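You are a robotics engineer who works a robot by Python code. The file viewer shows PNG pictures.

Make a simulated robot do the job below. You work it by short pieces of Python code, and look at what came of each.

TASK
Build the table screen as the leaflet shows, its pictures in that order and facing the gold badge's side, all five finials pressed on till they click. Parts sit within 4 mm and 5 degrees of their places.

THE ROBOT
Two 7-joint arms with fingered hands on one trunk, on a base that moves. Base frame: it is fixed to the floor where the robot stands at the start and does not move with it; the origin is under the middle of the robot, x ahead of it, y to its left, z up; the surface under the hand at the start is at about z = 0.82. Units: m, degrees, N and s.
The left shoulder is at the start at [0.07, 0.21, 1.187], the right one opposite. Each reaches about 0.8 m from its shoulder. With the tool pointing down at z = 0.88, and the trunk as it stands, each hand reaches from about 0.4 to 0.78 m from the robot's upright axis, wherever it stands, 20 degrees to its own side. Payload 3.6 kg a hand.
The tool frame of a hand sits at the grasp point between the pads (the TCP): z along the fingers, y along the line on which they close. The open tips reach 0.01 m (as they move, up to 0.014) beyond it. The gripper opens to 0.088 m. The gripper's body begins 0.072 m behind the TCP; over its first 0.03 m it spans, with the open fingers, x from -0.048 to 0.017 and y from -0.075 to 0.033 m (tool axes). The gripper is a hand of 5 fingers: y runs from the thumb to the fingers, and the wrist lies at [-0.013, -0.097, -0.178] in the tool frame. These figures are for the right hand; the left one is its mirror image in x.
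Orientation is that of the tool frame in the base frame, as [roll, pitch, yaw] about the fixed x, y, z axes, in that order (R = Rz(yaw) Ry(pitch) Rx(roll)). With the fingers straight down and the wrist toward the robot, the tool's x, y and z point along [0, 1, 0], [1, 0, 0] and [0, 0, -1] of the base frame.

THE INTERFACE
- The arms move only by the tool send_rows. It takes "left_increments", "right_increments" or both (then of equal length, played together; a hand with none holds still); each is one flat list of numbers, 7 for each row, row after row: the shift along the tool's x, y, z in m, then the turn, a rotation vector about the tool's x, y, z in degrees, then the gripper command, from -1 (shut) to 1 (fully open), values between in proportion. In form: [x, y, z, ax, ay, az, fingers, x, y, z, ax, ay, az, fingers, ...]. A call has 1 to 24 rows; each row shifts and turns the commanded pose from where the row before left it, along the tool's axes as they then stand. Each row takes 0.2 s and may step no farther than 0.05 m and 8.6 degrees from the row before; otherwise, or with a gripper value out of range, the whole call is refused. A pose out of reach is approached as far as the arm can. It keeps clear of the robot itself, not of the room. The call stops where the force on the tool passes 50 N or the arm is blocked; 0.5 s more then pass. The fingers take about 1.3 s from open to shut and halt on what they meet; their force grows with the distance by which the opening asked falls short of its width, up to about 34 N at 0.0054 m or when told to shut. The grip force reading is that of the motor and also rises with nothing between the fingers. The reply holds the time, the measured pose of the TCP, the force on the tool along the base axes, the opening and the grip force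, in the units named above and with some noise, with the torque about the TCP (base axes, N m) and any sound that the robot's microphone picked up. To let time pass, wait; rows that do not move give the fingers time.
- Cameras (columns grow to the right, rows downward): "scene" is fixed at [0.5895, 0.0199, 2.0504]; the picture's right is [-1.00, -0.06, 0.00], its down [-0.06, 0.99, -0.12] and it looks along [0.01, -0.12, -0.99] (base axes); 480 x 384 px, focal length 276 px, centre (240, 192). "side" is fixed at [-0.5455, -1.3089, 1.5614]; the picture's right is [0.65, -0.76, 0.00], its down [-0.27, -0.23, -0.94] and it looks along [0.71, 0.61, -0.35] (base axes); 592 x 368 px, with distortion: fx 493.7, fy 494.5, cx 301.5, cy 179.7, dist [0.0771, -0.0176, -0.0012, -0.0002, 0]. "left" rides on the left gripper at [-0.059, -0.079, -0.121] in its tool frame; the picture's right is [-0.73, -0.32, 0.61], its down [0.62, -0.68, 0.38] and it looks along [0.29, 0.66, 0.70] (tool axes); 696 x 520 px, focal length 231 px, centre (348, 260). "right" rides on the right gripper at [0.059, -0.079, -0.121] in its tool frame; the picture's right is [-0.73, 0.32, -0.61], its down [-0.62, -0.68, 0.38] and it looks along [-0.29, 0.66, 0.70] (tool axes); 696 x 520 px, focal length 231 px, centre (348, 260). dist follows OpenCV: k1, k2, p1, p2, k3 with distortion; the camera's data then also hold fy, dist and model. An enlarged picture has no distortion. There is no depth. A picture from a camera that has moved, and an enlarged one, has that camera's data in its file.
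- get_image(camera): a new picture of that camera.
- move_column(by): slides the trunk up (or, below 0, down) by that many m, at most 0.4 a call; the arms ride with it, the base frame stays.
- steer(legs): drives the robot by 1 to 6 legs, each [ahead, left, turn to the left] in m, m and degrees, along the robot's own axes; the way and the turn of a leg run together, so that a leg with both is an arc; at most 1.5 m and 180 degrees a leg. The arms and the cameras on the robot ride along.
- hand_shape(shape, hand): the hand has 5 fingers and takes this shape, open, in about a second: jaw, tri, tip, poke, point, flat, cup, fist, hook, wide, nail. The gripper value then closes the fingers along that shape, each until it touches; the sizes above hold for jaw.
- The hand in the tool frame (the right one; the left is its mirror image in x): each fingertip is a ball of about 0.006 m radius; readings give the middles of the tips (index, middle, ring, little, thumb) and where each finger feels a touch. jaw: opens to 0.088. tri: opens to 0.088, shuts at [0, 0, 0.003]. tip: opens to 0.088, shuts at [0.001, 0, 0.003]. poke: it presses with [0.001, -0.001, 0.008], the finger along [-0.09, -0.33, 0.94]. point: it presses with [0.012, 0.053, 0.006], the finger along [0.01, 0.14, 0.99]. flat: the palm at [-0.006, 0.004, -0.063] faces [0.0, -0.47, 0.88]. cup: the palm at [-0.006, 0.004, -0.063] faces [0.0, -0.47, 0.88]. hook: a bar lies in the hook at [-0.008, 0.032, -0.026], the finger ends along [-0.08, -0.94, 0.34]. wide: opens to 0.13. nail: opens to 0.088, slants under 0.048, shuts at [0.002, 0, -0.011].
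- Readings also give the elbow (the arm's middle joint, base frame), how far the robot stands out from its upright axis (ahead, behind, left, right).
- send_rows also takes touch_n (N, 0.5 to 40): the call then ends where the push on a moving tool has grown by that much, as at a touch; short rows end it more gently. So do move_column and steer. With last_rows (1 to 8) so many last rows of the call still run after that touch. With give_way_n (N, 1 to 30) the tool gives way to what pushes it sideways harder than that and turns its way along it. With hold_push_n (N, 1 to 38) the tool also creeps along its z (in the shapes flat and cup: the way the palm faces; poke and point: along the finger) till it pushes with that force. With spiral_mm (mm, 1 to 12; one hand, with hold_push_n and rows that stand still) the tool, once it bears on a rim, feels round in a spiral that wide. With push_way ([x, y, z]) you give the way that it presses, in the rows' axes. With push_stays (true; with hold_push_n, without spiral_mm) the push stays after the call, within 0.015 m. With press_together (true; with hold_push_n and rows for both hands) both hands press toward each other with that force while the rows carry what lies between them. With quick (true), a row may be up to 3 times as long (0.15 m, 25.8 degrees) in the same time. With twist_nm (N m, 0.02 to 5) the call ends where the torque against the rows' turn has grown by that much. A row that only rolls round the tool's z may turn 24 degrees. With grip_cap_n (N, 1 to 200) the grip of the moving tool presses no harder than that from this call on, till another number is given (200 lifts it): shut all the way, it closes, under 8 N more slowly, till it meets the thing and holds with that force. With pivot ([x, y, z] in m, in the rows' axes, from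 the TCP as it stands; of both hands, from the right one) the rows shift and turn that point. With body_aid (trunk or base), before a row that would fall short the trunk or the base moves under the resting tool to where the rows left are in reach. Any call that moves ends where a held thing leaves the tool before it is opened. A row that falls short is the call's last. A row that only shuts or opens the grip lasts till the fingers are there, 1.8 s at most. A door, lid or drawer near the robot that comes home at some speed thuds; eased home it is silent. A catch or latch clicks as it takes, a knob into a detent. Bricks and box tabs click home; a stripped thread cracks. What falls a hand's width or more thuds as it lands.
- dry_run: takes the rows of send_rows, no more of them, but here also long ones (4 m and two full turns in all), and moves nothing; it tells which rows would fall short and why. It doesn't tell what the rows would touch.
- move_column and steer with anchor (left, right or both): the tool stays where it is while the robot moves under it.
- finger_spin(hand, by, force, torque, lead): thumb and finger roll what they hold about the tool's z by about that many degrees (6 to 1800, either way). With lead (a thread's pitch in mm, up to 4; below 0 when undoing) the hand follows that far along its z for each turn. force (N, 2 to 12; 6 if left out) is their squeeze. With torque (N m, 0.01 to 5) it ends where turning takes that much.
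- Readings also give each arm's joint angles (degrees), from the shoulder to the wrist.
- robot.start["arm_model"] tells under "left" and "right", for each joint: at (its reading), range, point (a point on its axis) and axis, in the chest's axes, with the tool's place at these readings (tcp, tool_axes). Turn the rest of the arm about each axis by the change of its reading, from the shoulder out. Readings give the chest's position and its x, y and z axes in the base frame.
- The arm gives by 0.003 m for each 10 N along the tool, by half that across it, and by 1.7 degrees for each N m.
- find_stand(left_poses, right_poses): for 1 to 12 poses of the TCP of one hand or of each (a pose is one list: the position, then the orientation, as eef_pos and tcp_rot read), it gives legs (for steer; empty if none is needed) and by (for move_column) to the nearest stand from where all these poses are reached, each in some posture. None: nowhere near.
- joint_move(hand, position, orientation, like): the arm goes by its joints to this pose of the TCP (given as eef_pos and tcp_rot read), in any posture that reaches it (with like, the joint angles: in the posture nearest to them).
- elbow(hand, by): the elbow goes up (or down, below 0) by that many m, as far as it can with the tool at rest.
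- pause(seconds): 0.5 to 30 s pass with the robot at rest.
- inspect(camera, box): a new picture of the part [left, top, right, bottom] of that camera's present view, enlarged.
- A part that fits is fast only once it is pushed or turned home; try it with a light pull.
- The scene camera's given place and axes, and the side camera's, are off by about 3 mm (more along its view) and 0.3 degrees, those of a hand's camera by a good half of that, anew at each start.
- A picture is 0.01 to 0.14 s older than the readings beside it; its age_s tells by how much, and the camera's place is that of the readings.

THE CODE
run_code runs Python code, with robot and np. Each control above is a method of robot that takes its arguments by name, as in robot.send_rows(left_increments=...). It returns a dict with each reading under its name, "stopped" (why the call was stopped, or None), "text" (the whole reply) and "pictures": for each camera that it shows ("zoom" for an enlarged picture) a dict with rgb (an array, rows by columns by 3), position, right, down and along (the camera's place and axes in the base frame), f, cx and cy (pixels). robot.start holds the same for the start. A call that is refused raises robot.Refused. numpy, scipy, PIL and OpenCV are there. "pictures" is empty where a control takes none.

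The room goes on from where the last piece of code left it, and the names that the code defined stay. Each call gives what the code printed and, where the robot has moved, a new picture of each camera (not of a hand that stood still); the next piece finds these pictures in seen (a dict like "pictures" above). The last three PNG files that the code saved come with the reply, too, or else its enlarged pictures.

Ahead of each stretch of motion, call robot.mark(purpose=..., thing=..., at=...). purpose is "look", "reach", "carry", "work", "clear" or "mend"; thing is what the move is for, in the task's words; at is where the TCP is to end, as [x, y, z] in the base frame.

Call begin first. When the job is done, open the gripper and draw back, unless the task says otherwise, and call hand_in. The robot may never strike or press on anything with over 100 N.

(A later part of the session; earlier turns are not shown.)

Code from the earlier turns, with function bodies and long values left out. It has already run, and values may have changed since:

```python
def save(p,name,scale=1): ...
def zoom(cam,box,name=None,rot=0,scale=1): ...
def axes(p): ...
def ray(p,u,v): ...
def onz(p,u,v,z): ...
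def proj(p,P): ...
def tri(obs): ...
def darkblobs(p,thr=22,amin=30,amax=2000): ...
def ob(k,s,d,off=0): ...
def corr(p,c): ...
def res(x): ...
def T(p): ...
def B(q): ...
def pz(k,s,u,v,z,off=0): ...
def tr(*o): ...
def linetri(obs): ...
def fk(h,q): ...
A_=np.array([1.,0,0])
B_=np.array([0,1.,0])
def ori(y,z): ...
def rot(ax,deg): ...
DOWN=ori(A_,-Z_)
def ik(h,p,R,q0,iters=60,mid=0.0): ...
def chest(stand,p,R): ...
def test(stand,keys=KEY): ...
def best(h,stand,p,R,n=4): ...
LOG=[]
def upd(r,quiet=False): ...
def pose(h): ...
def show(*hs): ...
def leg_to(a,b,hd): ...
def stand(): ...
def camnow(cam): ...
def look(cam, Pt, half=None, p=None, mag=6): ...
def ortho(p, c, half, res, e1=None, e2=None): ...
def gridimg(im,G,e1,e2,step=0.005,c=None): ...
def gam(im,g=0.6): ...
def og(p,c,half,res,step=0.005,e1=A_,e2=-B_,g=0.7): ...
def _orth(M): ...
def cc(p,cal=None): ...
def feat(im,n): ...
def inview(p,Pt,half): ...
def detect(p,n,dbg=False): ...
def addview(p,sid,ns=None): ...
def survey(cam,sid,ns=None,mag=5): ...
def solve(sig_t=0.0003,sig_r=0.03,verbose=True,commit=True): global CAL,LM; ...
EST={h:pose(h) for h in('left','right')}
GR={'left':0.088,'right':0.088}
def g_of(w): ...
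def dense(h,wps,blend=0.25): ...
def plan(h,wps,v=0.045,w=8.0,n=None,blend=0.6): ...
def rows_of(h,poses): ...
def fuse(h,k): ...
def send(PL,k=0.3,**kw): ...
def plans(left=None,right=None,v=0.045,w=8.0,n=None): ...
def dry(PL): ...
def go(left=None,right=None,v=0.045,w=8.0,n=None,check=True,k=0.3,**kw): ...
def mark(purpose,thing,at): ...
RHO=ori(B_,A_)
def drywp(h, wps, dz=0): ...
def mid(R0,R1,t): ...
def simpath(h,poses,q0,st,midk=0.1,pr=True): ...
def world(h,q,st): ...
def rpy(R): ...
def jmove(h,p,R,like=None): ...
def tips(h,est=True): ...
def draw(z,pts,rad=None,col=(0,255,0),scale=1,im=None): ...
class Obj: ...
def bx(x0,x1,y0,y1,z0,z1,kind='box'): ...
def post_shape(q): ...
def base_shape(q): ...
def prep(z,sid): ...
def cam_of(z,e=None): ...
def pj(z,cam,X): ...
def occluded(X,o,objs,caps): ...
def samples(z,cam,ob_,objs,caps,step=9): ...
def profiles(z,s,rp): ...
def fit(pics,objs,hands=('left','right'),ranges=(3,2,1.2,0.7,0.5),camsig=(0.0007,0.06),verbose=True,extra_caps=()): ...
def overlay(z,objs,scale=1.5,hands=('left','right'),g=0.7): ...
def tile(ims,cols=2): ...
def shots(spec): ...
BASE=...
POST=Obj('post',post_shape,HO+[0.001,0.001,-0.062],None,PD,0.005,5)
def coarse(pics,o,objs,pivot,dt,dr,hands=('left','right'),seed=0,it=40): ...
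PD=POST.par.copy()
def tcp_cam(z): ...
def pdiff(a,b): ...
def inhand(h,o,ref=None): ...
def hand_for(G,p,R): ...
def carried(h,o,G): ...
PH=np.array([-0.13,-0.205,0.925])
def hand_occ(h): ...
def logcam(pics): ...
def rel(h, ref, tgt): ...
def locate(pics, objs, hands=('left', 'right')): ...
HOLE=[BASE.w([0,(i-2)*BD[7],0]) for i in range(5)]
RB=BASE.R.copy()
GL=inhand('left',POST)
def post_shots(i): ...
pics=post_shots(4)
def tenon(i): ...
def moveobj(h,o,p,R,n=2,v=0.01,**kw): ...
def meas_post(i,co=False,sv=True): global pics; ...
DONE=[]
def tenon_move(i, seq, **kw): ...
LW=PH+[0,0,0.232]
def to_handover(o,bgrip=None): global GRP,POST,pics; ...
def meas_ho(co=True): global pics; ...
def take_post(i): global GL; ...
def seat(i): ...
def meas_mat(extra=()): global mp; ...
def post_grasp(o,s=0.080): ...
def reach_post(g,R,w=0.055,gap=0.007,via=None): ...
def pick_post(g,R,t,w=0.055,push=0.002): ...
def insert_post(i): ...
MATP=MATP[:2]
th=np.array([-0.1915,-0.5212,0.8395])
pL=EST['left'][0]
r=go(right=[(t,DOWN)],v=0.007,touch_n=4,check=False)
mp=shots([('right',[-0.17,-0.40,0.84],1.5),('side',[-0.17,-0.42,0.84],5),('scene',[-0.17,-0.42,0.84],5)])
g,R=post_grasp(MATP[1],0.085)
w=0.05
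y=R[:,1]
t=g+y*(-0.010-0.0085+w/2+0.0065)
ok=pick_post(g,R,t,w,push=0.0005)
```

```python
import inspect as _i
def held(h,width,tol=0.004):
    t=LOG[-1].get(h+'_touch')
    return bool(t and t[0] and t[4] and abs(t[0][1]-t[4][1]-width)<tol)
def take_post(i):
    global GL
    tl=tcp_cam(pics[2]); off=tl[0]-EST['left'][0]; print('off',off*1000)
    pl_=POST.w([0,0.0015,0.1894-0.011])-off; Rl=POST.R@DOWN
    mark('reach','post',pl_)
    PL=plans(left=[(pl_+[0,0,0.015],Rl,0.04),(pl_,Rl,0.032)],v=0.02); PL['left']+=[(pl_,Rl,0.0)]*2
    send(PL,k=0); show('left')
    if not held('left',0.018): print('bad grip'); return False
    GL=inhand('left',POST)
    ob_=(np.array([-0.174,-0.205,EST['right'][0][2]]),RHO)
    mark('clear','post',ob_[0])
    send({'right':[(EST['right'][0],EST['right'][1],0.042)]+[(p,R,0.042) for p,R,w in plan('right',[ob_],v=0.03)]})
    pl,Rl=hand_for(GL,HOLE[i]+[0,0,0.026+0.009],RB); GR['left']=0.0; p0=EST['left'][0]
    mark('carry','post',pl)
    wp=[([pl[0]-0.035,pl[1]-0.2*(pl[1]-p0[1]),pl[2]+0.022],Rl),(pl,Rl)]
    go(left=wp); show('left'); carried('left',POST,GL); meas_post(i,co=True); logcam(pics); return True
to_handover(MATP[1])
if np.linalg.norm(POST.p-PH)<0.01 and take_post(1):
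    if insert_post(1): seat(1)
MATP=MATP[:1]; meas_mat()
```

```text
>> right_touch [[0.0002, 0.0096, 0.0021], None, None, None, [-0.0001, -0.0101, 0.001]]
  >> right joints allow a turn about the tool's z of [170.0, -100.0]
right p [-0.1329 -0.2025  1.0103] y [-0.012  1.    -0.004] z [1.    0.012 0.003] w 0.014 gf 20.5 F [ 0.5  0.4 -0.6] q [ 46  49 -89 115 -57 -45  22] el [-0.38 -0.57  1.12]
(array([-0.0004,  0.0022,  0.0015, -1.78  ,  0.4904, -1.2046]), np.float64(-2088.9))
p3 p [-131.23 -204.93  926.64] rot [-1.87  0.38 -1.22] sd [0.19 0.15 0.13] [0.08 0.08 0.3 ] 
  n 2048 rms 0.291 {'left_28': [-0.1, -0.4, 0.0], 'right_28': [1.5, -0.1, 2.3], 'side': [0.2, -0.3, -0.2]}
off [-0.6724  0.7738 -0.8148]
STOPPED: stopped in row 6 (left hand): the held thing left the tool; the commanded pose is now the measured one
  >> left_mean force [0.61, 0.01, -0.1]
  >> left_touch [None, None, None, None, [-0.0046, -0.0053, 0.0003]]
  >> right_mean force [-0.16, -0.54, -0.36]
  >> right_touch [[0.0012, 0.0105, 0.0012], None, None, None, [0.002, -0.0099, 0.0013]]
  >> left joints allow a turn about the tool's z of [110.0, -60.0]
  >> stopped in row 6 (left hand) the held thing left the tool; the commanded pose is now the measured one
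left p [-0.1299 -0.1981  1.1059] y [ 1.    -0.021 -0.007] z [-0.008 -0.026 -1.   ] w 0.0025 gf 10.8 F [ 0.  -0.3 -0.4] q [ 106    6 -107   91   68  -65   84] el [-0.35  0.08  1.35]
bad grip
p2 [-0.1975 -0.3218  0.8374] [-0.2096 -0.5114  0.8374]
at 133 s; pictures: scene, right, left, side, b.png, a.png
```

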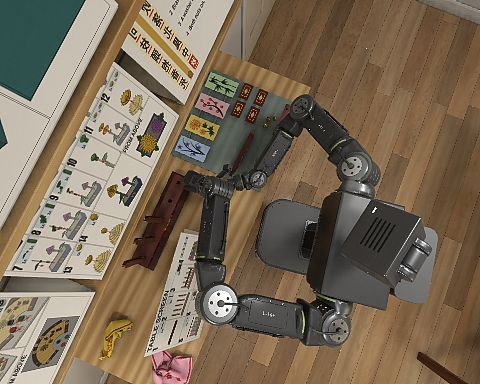

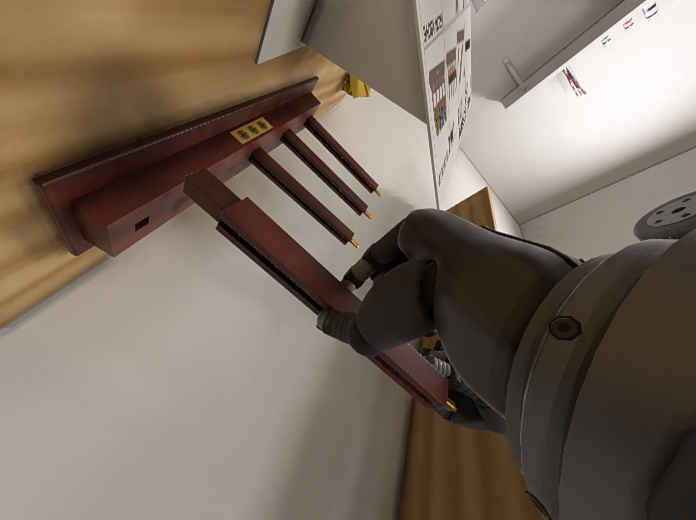

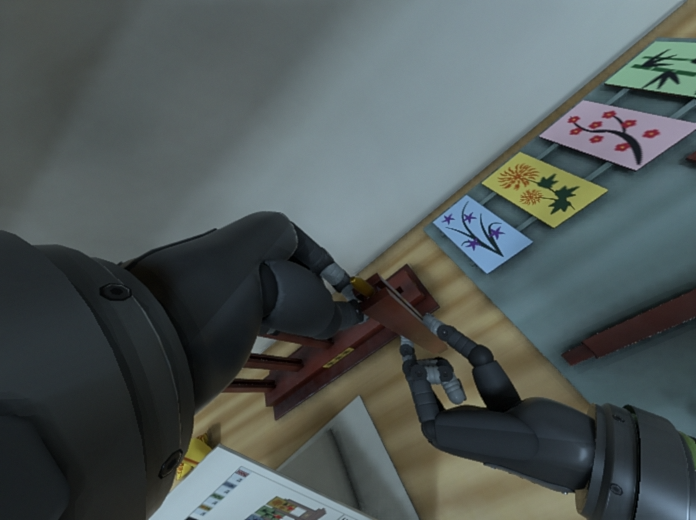

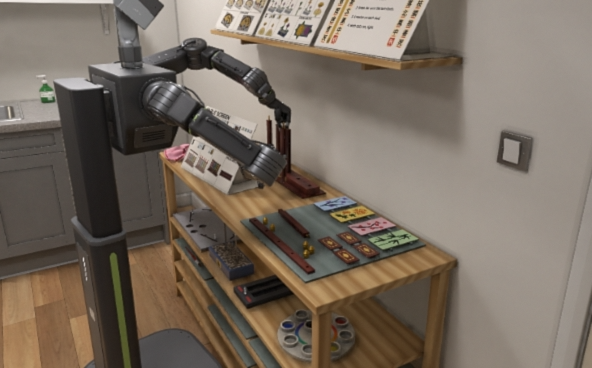

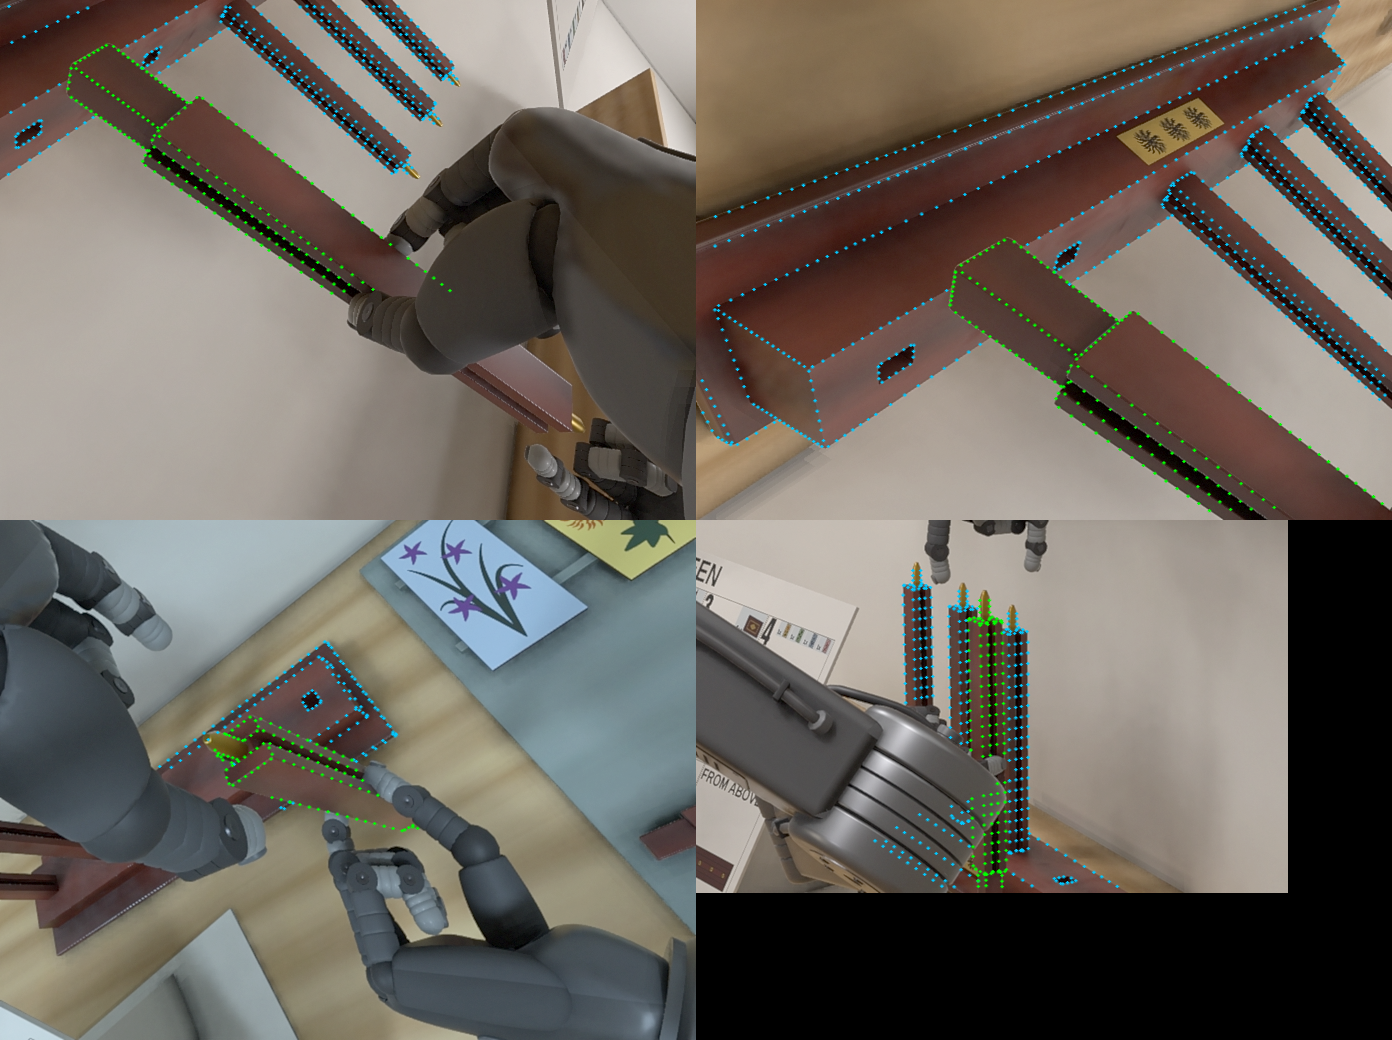

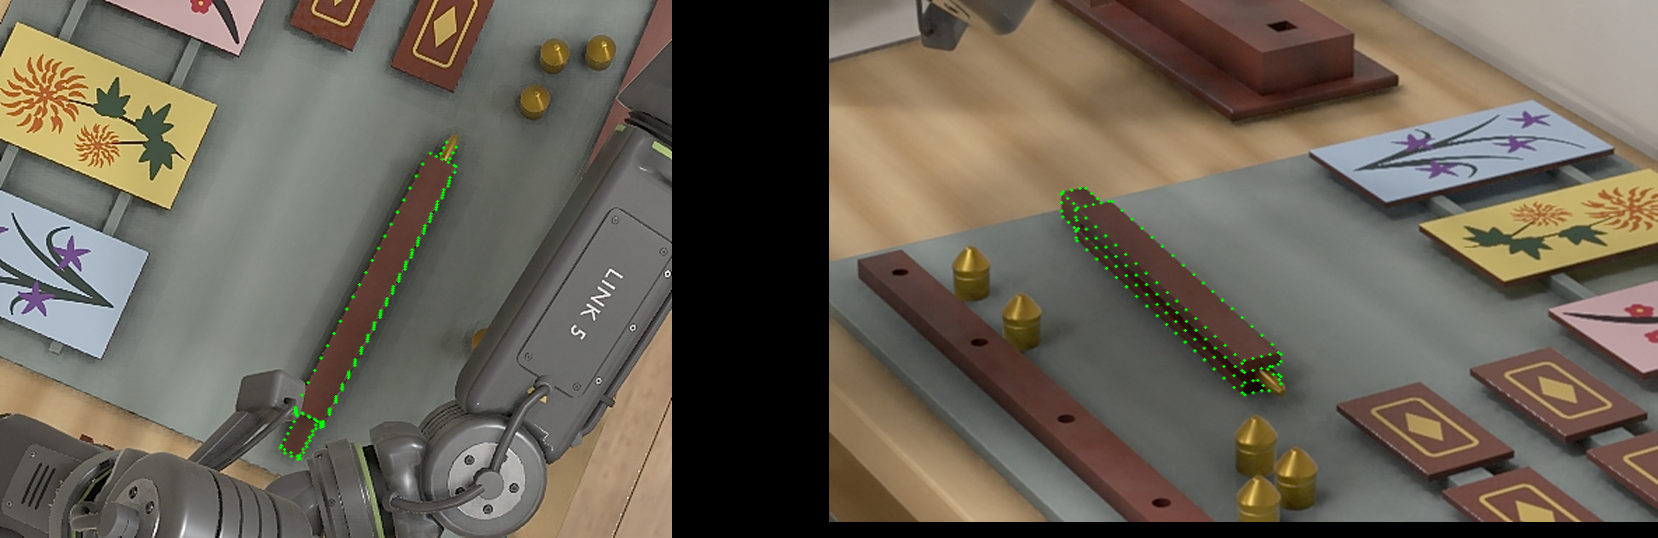

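```python
mark('mend','post',EST['left'][0])
EST['left']=(EST['left'][0],DOWN.copy()) if False else EST['left']
send({'right':[(EST['right'][0],EST['right'][1],0.0)]},k=0,grip_cap_n=9)
send({'left':[(EST['left'][0]+[0,0,0.004],EST['left'][1],0.034)]},k=0.5); show()
meas_ho()
print(POST.w([0,0,0.178]),tcp_cam(pics[2])[0])
```

```text
>> left_mean force [0.19, 0.51, 0.1]
  >> right_mean force [-0.14, -0.7, -0.66]
  >> right_touch [[0.0014, 0.0093, 0.0036], None, None, None, [0.0003, -0.0111, 0.0024]]
  >> right joints allow a turn about the tool's z of [170.0, -100.0]
  >> left_touch [None, None, None, None, [-0.0041, -0.0267, 0.0035]]
  >> right_touch [[0.0011, 0.0093, 0.0031], None, None, None, [0.0001, -0.0107, 0.0021]]
  >> left joints allow a turn about the tool's z of [110.0, -50.0]
left p [-0.1299 -0.1974  1.1088] y [ 1.    -0.021 -0.007] z [-0.008 -0.026 -1.   ] w 0.0294 gf 0.0 F [0.2 1.  0.3] q [ 106    6 -107   91   69  -65   84] el [-0.35  0.08  1.35]
right p [-0.1332 -0.2028  1.0104] y [-0.01   1.     0.001] z [1.    0.01  0.002] w 0.0148 gf 8.6 F [-0.6 -1.6 -0.9] q [ 46  49 -89 115 -57 -45  22] el [-0.38 -0.57  1.12]
(array([ 0.004 ,  0.0013,  0.0027,  2.554 , -6.9985,  4.2059]), np.float64(-1750.8))
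p3 p [-112.89 -197.01  929.39] rot [ 1.5  -7.82  1.44] sd [0.23 0.17 0.15] [0.12 0.1  0.37] 
  n 1841 rms 0.312 {'left_30': [-0.3, -0.2, 0.1], 'right_30': [0.8, 0.7, 1.4], 'side': [-0.1, -0.1, -0.1]}
[-0.137  -0.202   1.1057] [-0.1297 -0.1964  1.1093]
at 135 s; pictures: scene, left, side, b.png
```

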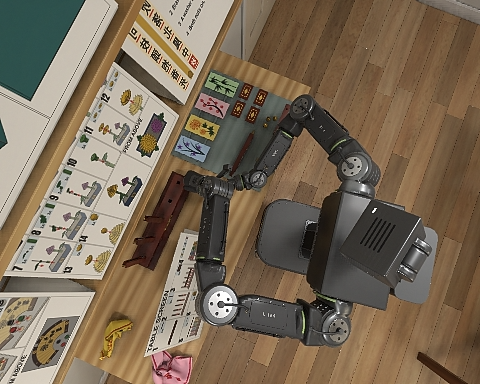

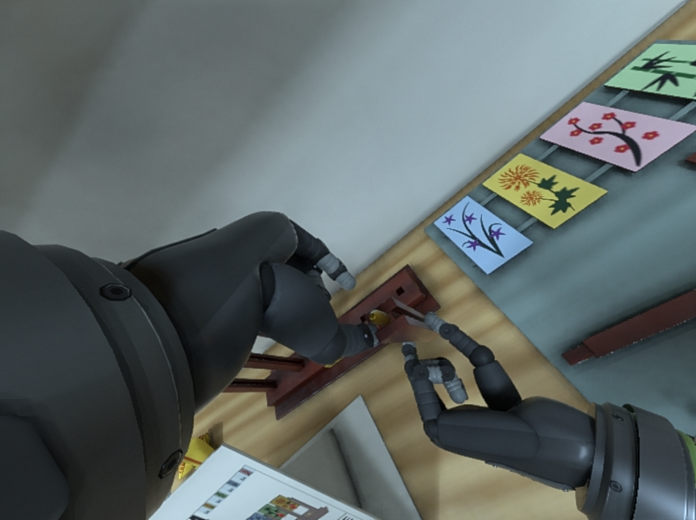

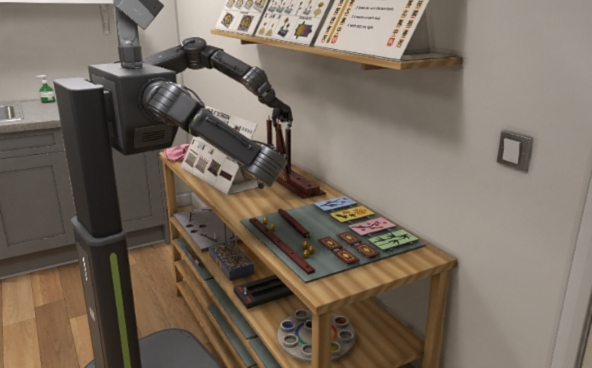

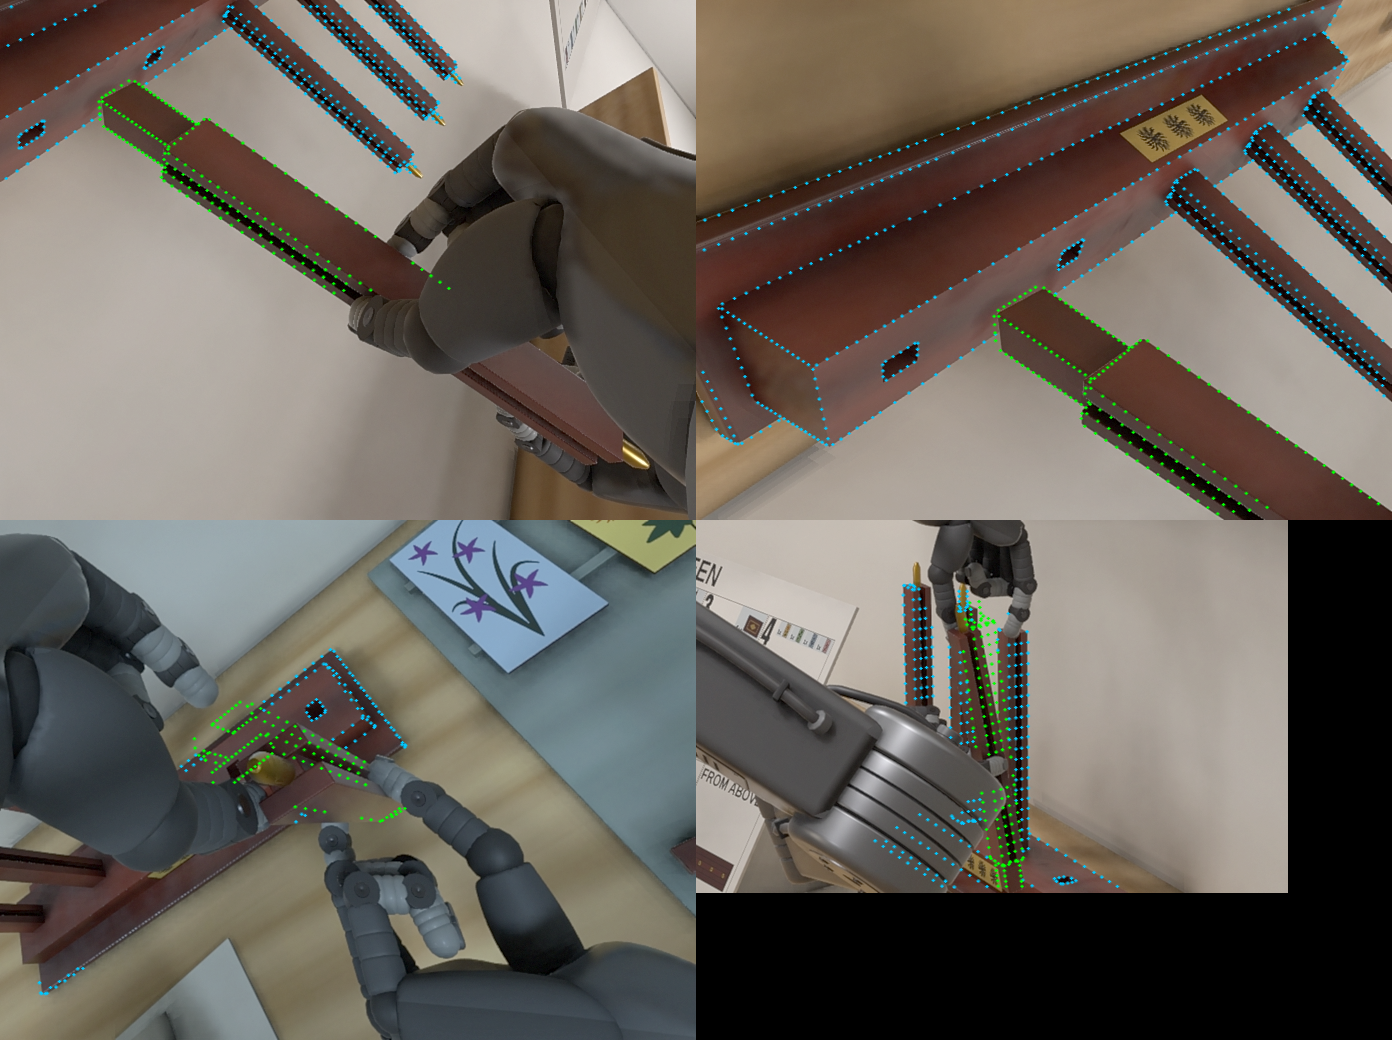

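```python
ob_=[BASE,POST]+DONE
print(coarse(pics,POST,ob_,EST['right'][0],0.005,[7,10,10])); fit(pics,ob_,ranges=(2,1.2,0.7,0.5))
save(tile([overlay(z,ob_,1.0) for z in pics]),'a.png')
print(POST.w([0,0,0.178]),tips('left')[[0,4]])
```

```text
(array([-0.005 , -0.0029, -0.0026,  3.0591, -4.6549, -0.9235]), np.float64(-1791.3))
p3 p [-111.85 -196.24  929.16] rot [  4.57 -12.61   0.42] sd [0.21 0.16 0.14] [0.1  0.07 0.29] 
  n 1942 rms 0.3 {'left_30': [0.2, 0.0, -0.0], 'right_30': [1.0, 0.5, 1.3], 'side': [0.2, -0.4, 0.1]}
[-0.1506 -0.2104  1.1023] [[-0.1079 -0.1981  1.1054]
 [-0.1546 -0.1971  1.1079]]
at 135 s; pictures: a.png
```

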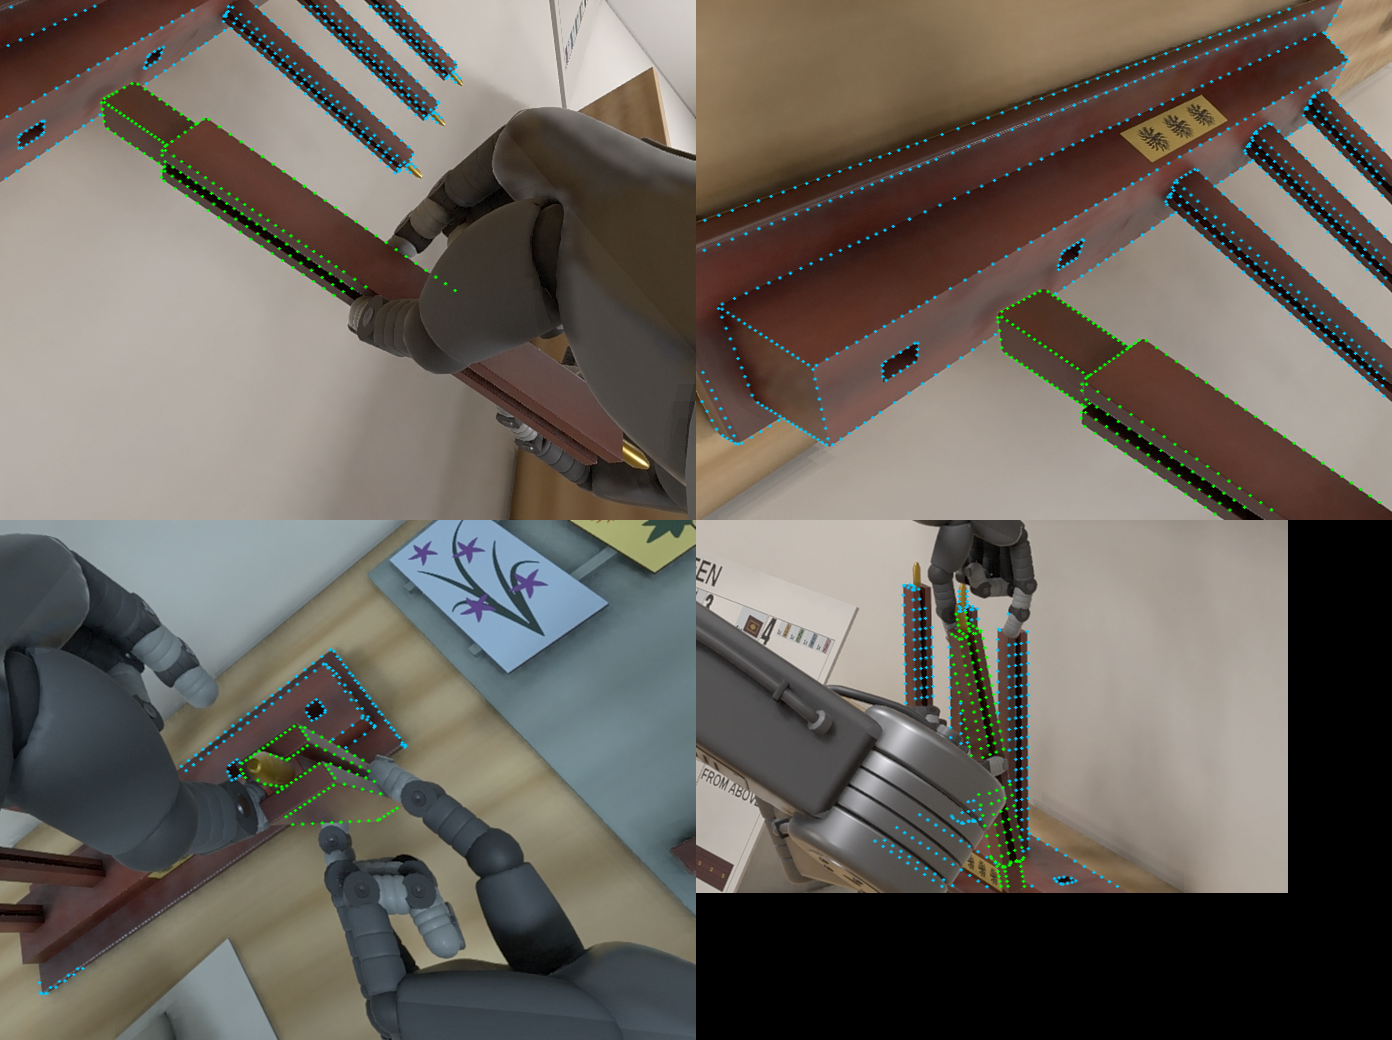

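```python
GRP=inhand('right',POST); pr,Rr=hand_for(GRP,PH,rot(A_,1.5)); pL,RL=EST['left']
PL={'left':[(pL+[0,0.012,0.002],RL,0.034),(pL+[0,0.018,0.02],DOWN,0.05)]}
pr_pl=plan('right',[(pr,Rr)],w=5); PL['right']=[(EST['right'][0],EST['right'][1],0.0)]*2+pr_pl
for i in range(len(pr_pl)): PL['left'].append((pL+[0,0.018,0.02]+(i+1)/len(pr_pl)*(PH+[0,0.003,0.212]-pL-[0,0.018,0.02]),DOWN,0.05))
send(PL); show(); carried('right',POST,GRP); meas_ho(); print(POST.w([0,0,0.178]))
```

```text
>> right_touch [[-0.0009, 0.0083, 0.0032], None, None, None, [-0.0013, -0.0112, 0.0022]]
  >> left joints allow a turn about the tool's z of [110.0, -50.0]
  >> right joints allow a turn about the tool's z of [170.0, -100.0]
left p [-0.1295 -0.2023  1.1367] y [ 1.    -0.005  0.003] z [ 0.003 -0.004 -1.   ] w 0.0519 gf 0.1 F [-0.2  0.3  0.2] q [ 109    5 -105   90   71  -69   82] el [-0.35  0.08  1.37]
right p [-0.1342 -0.2073  1.0099] y [-0.011  0.999 -0.053] z [ 0.977 -0.001 -0.215] w 0.0141 gf 9.2 F [ 0.9 -0.2 -1. ] q [ 54  51 -91 120 -31 -43  11] el [-0.37 -0.58  1.15]
(array([-0.002 , -0.0016,  0.0015, -6.9983,  0.8214,  0.1829]), np.float64(-1569.9))
p3 p [-134.22 -217.12  927.51] rot [-6.04  1.15  0.74] sd [0.23 0.17 0.18] [0.09 0.11 0.3 ] 
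  n 2118 rms 0.321 {'left_31': [-0.4, -0.3, 0.0], 'right_31': [1.1, -0.7, 1.5], 'side': [0.1, -0.1, -0.1]}
[-0.1308 -0.1984  1.1045]
at 136 s; pictures: scene, right, left, side, b.png
```

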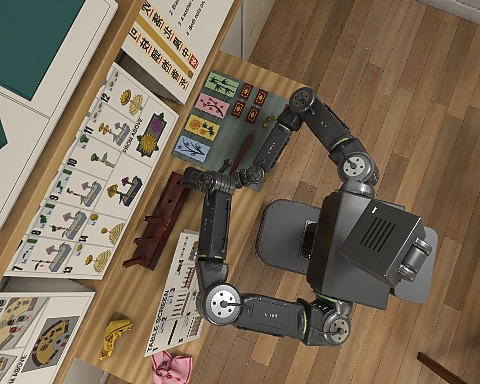

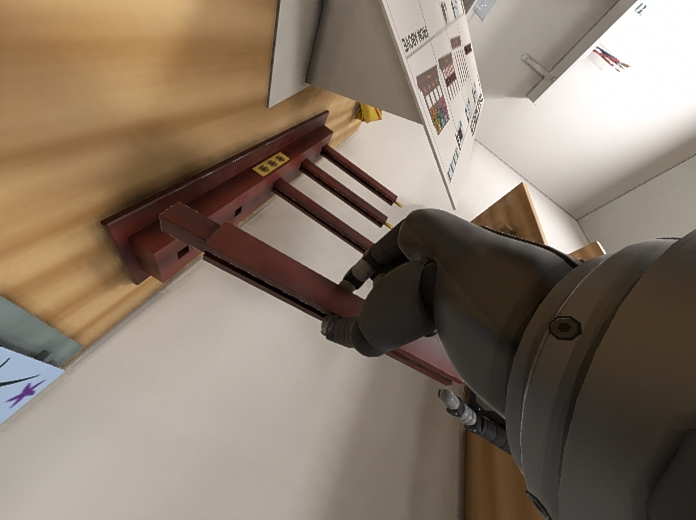

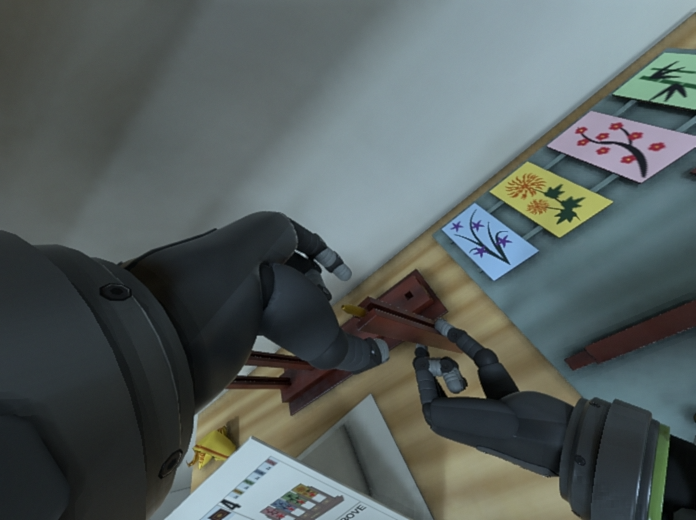

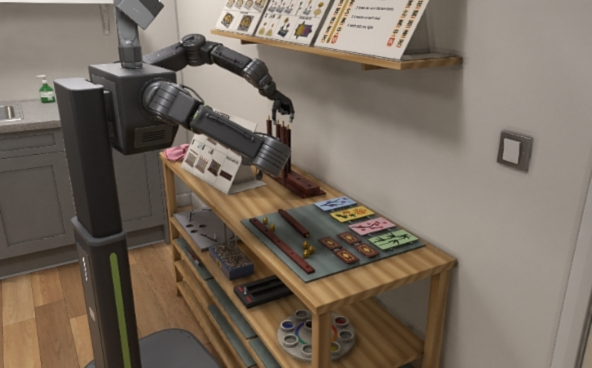

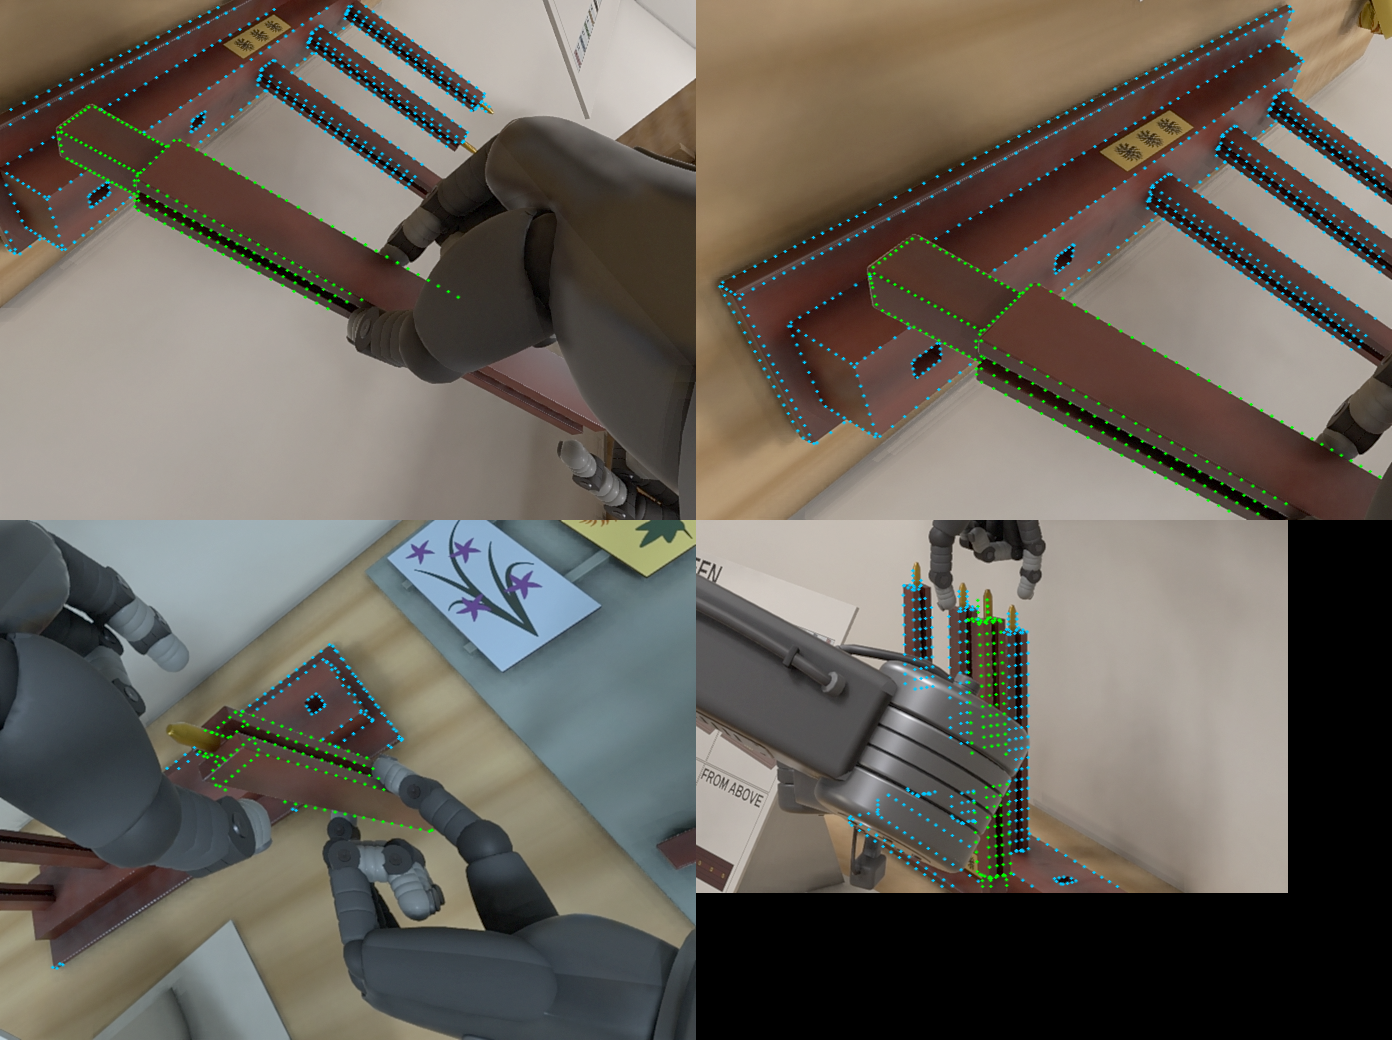

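```python
ob_=[BASE,POST]+DONE
print(coarse(pics,POST,ob_,EST['right'][0],0.003,[4,4,6])); fit(pics,ob_,ranges=(2,1.2,0.7,0.5)); print(POST.w([0,0,0.178]))
upd(robot.pause(seconds=0.8)); meas_ho(); print(POST.w([0,0,0.178]))
```

```text
(array([ 0.0019,  0.0013, -0.0001, -1.2174,  1.7542, -0.6653]), np.float64(-1936.4))
p3 p [-134.61 -217.33  927.4 ] rot [-7.09  2.92  0.43] sd [0.19 0.14 0.16] [0.07 0.09 0.28] 
  n 2173 rms 0.306 {'left_31': [0.0, -1.0, 0.4], 'right_31': [1.2, -0.8, 1.5], 'side': [-0.0, 0.0, -0.1]}
[-0.1256 -0.1953  1.1038]
  >> left_mean force [-0.11, 0.0, -0.09]
  >> right_mean force [0.22, -0.17, -0.5]
  >> right_touch [[0.0002, 0.0094, 0.0022], None, None, None, [0.0, -0.0111, 0.0021]]
(array([-0.0003, -0.0004, -0.0015,  2.9277,  1.0745, -0.9389]), np.float64(-1983.3))
p3 p [-136.6  -213.41  925.34] rot [-4.12  4.18 -0.32] sd [0.18 0.14 0.16] [0.07 0.08 0.28] 
  n 2149 rms 0.305 {'left_32': [0.0, -1.1, 0.3], 'right_32': [1.3, 0.5, 0.4], 'side': [0.1, -0.1, -0.2]}
[-0.1236 -0.2007  1.1024]
at 137 s; pictures: scene, side, b.png
```

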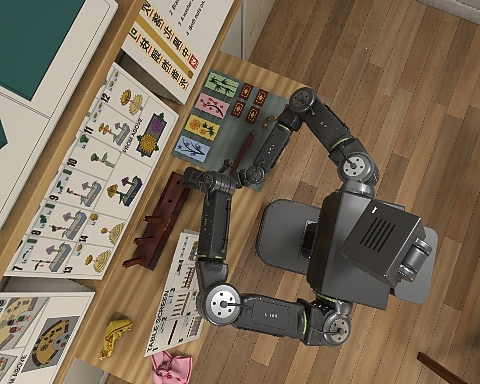

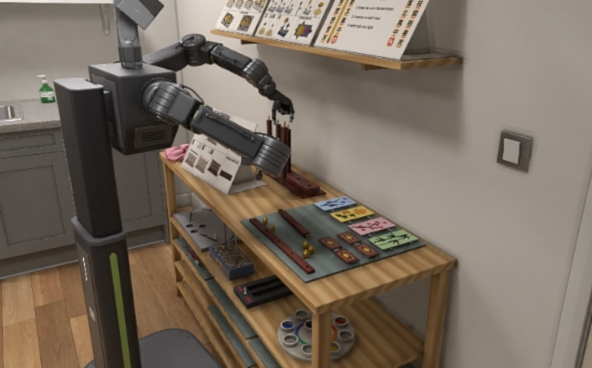

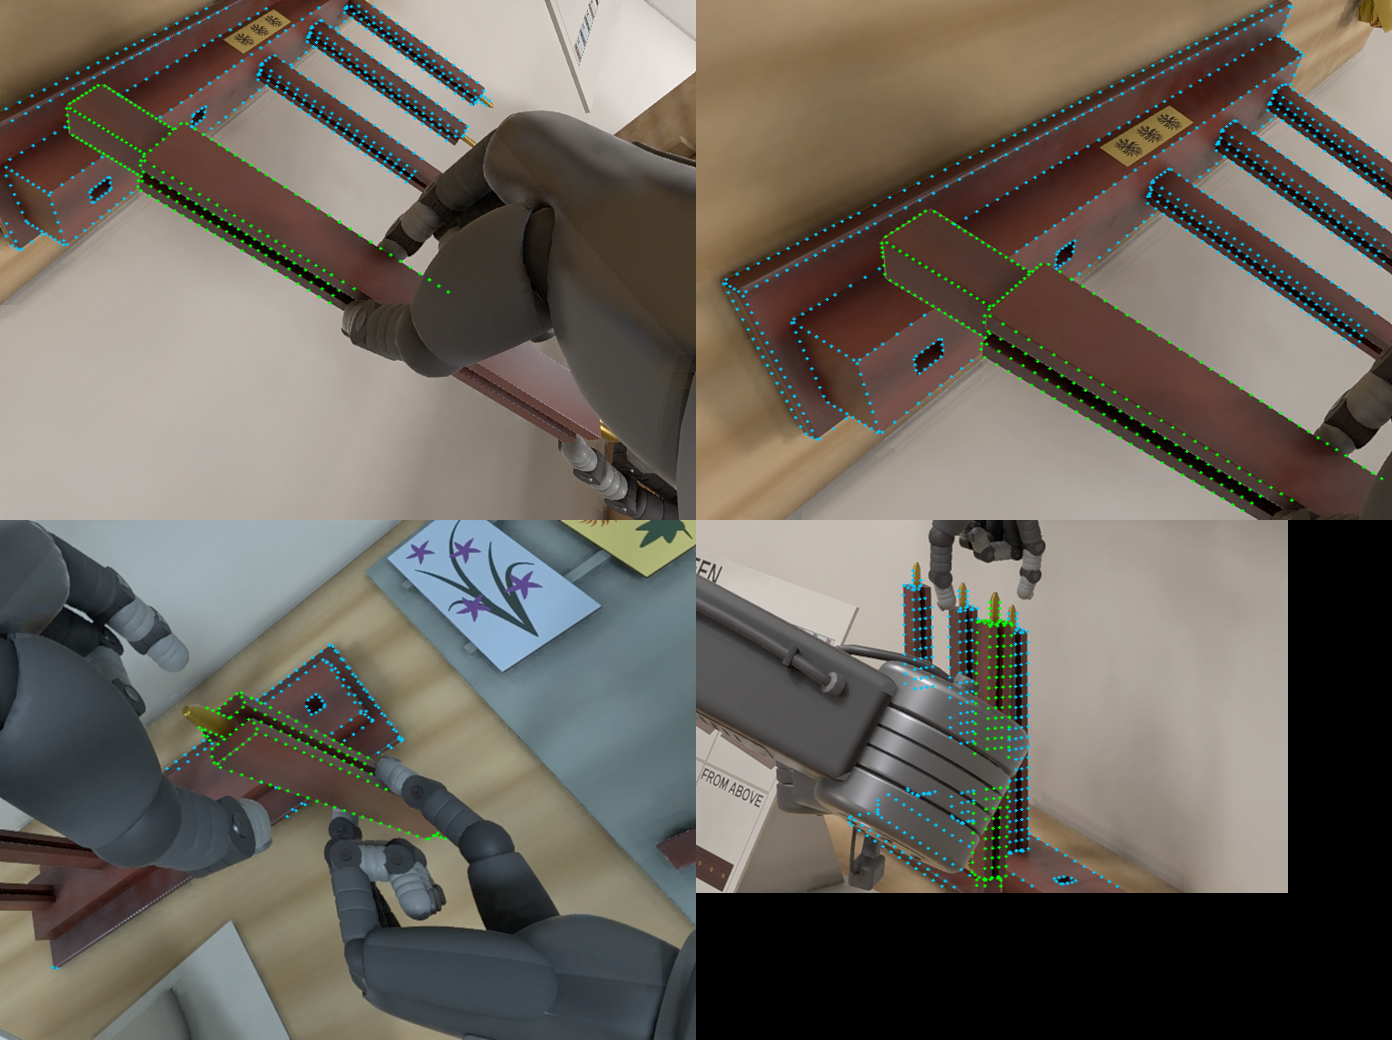

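```python
Rr=rot(B_,12.4-4.8)@RHO; pr=EST['right'][0].copy()
gp=POST.w([0,0,0.085]); top=np.array([gp[0],gp[1],gp[2]+0.1044])
off=np.array([-0.5,0.5,0.3])*1e-3
pl_=top+[0,0.002,-0.009]-off
mark('reach','post',pl_)
go(right=[(pr,Rr)],left=[(pl_+[0,0,0.012],DOWN,0.04),(pl_,DOWN,0.032)],v=0.015,w=4,k=0); show()
POST.p=gp-[0,0,0.085]; POST.R=np.eye(3); meas_ho()
tl=tcp_cam(pics[2]); print('in left',(POST.w([0,0,0.179])-tl[0])@tl[1]*1000)
```

```text
>> right_touch [[0.0009, 0.0092, 0.0028], None, None, None, [0.0004, -0.0114, 0.0019]]
  >> left joints allow a turn about the tool's z of [110.0, -50.0]
  >> right joints allow a turn about the tool's z of [170.0, -100.0]
left p [-0.1294 -0.2061  1.1048] y [ 1.    -0.005  0.003] z [ 0.003 -0.004 -1.   ] w 0.0329 gf 0.1 F [-0.1  0.2  0. ] q [ 106    4 -108   90   68  -66   86] el [-0.34  0.07  1.35]
right p [-0.1326 -0.207   1.0098] y [0.002 1.    0.   ] z [ 0.992 -0.002 -0.127] w 0.0142 gf 9.4 F [ 0.3  0.4 -0.5] q [ 48  50 -88 118 -44 -43  18] el [-0.38 -0.57  1.13]
(array([ 0.0002,  0.0003,  0.0009, -0.6003, -0.798 , -0.6798]), np.float64(-2077.9))
p3 p [-128.79 -207.7   925.53] rot [-0.59 -0.83 -0.76] sd [0.19 0.15 0.15] [0.07 0.07 0.28] 
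  n 2138 rms 0.296 {'left_33': [-0.2, -0.3, 0.2], 'right_33': [1.5, 0.4, 1.9], 'side': [0.1, -0.3, -0.1]}
in left [-0.3679 -1.6106  0.5011]
at 139 s; pictures: scene, right, left, side, b.png
```

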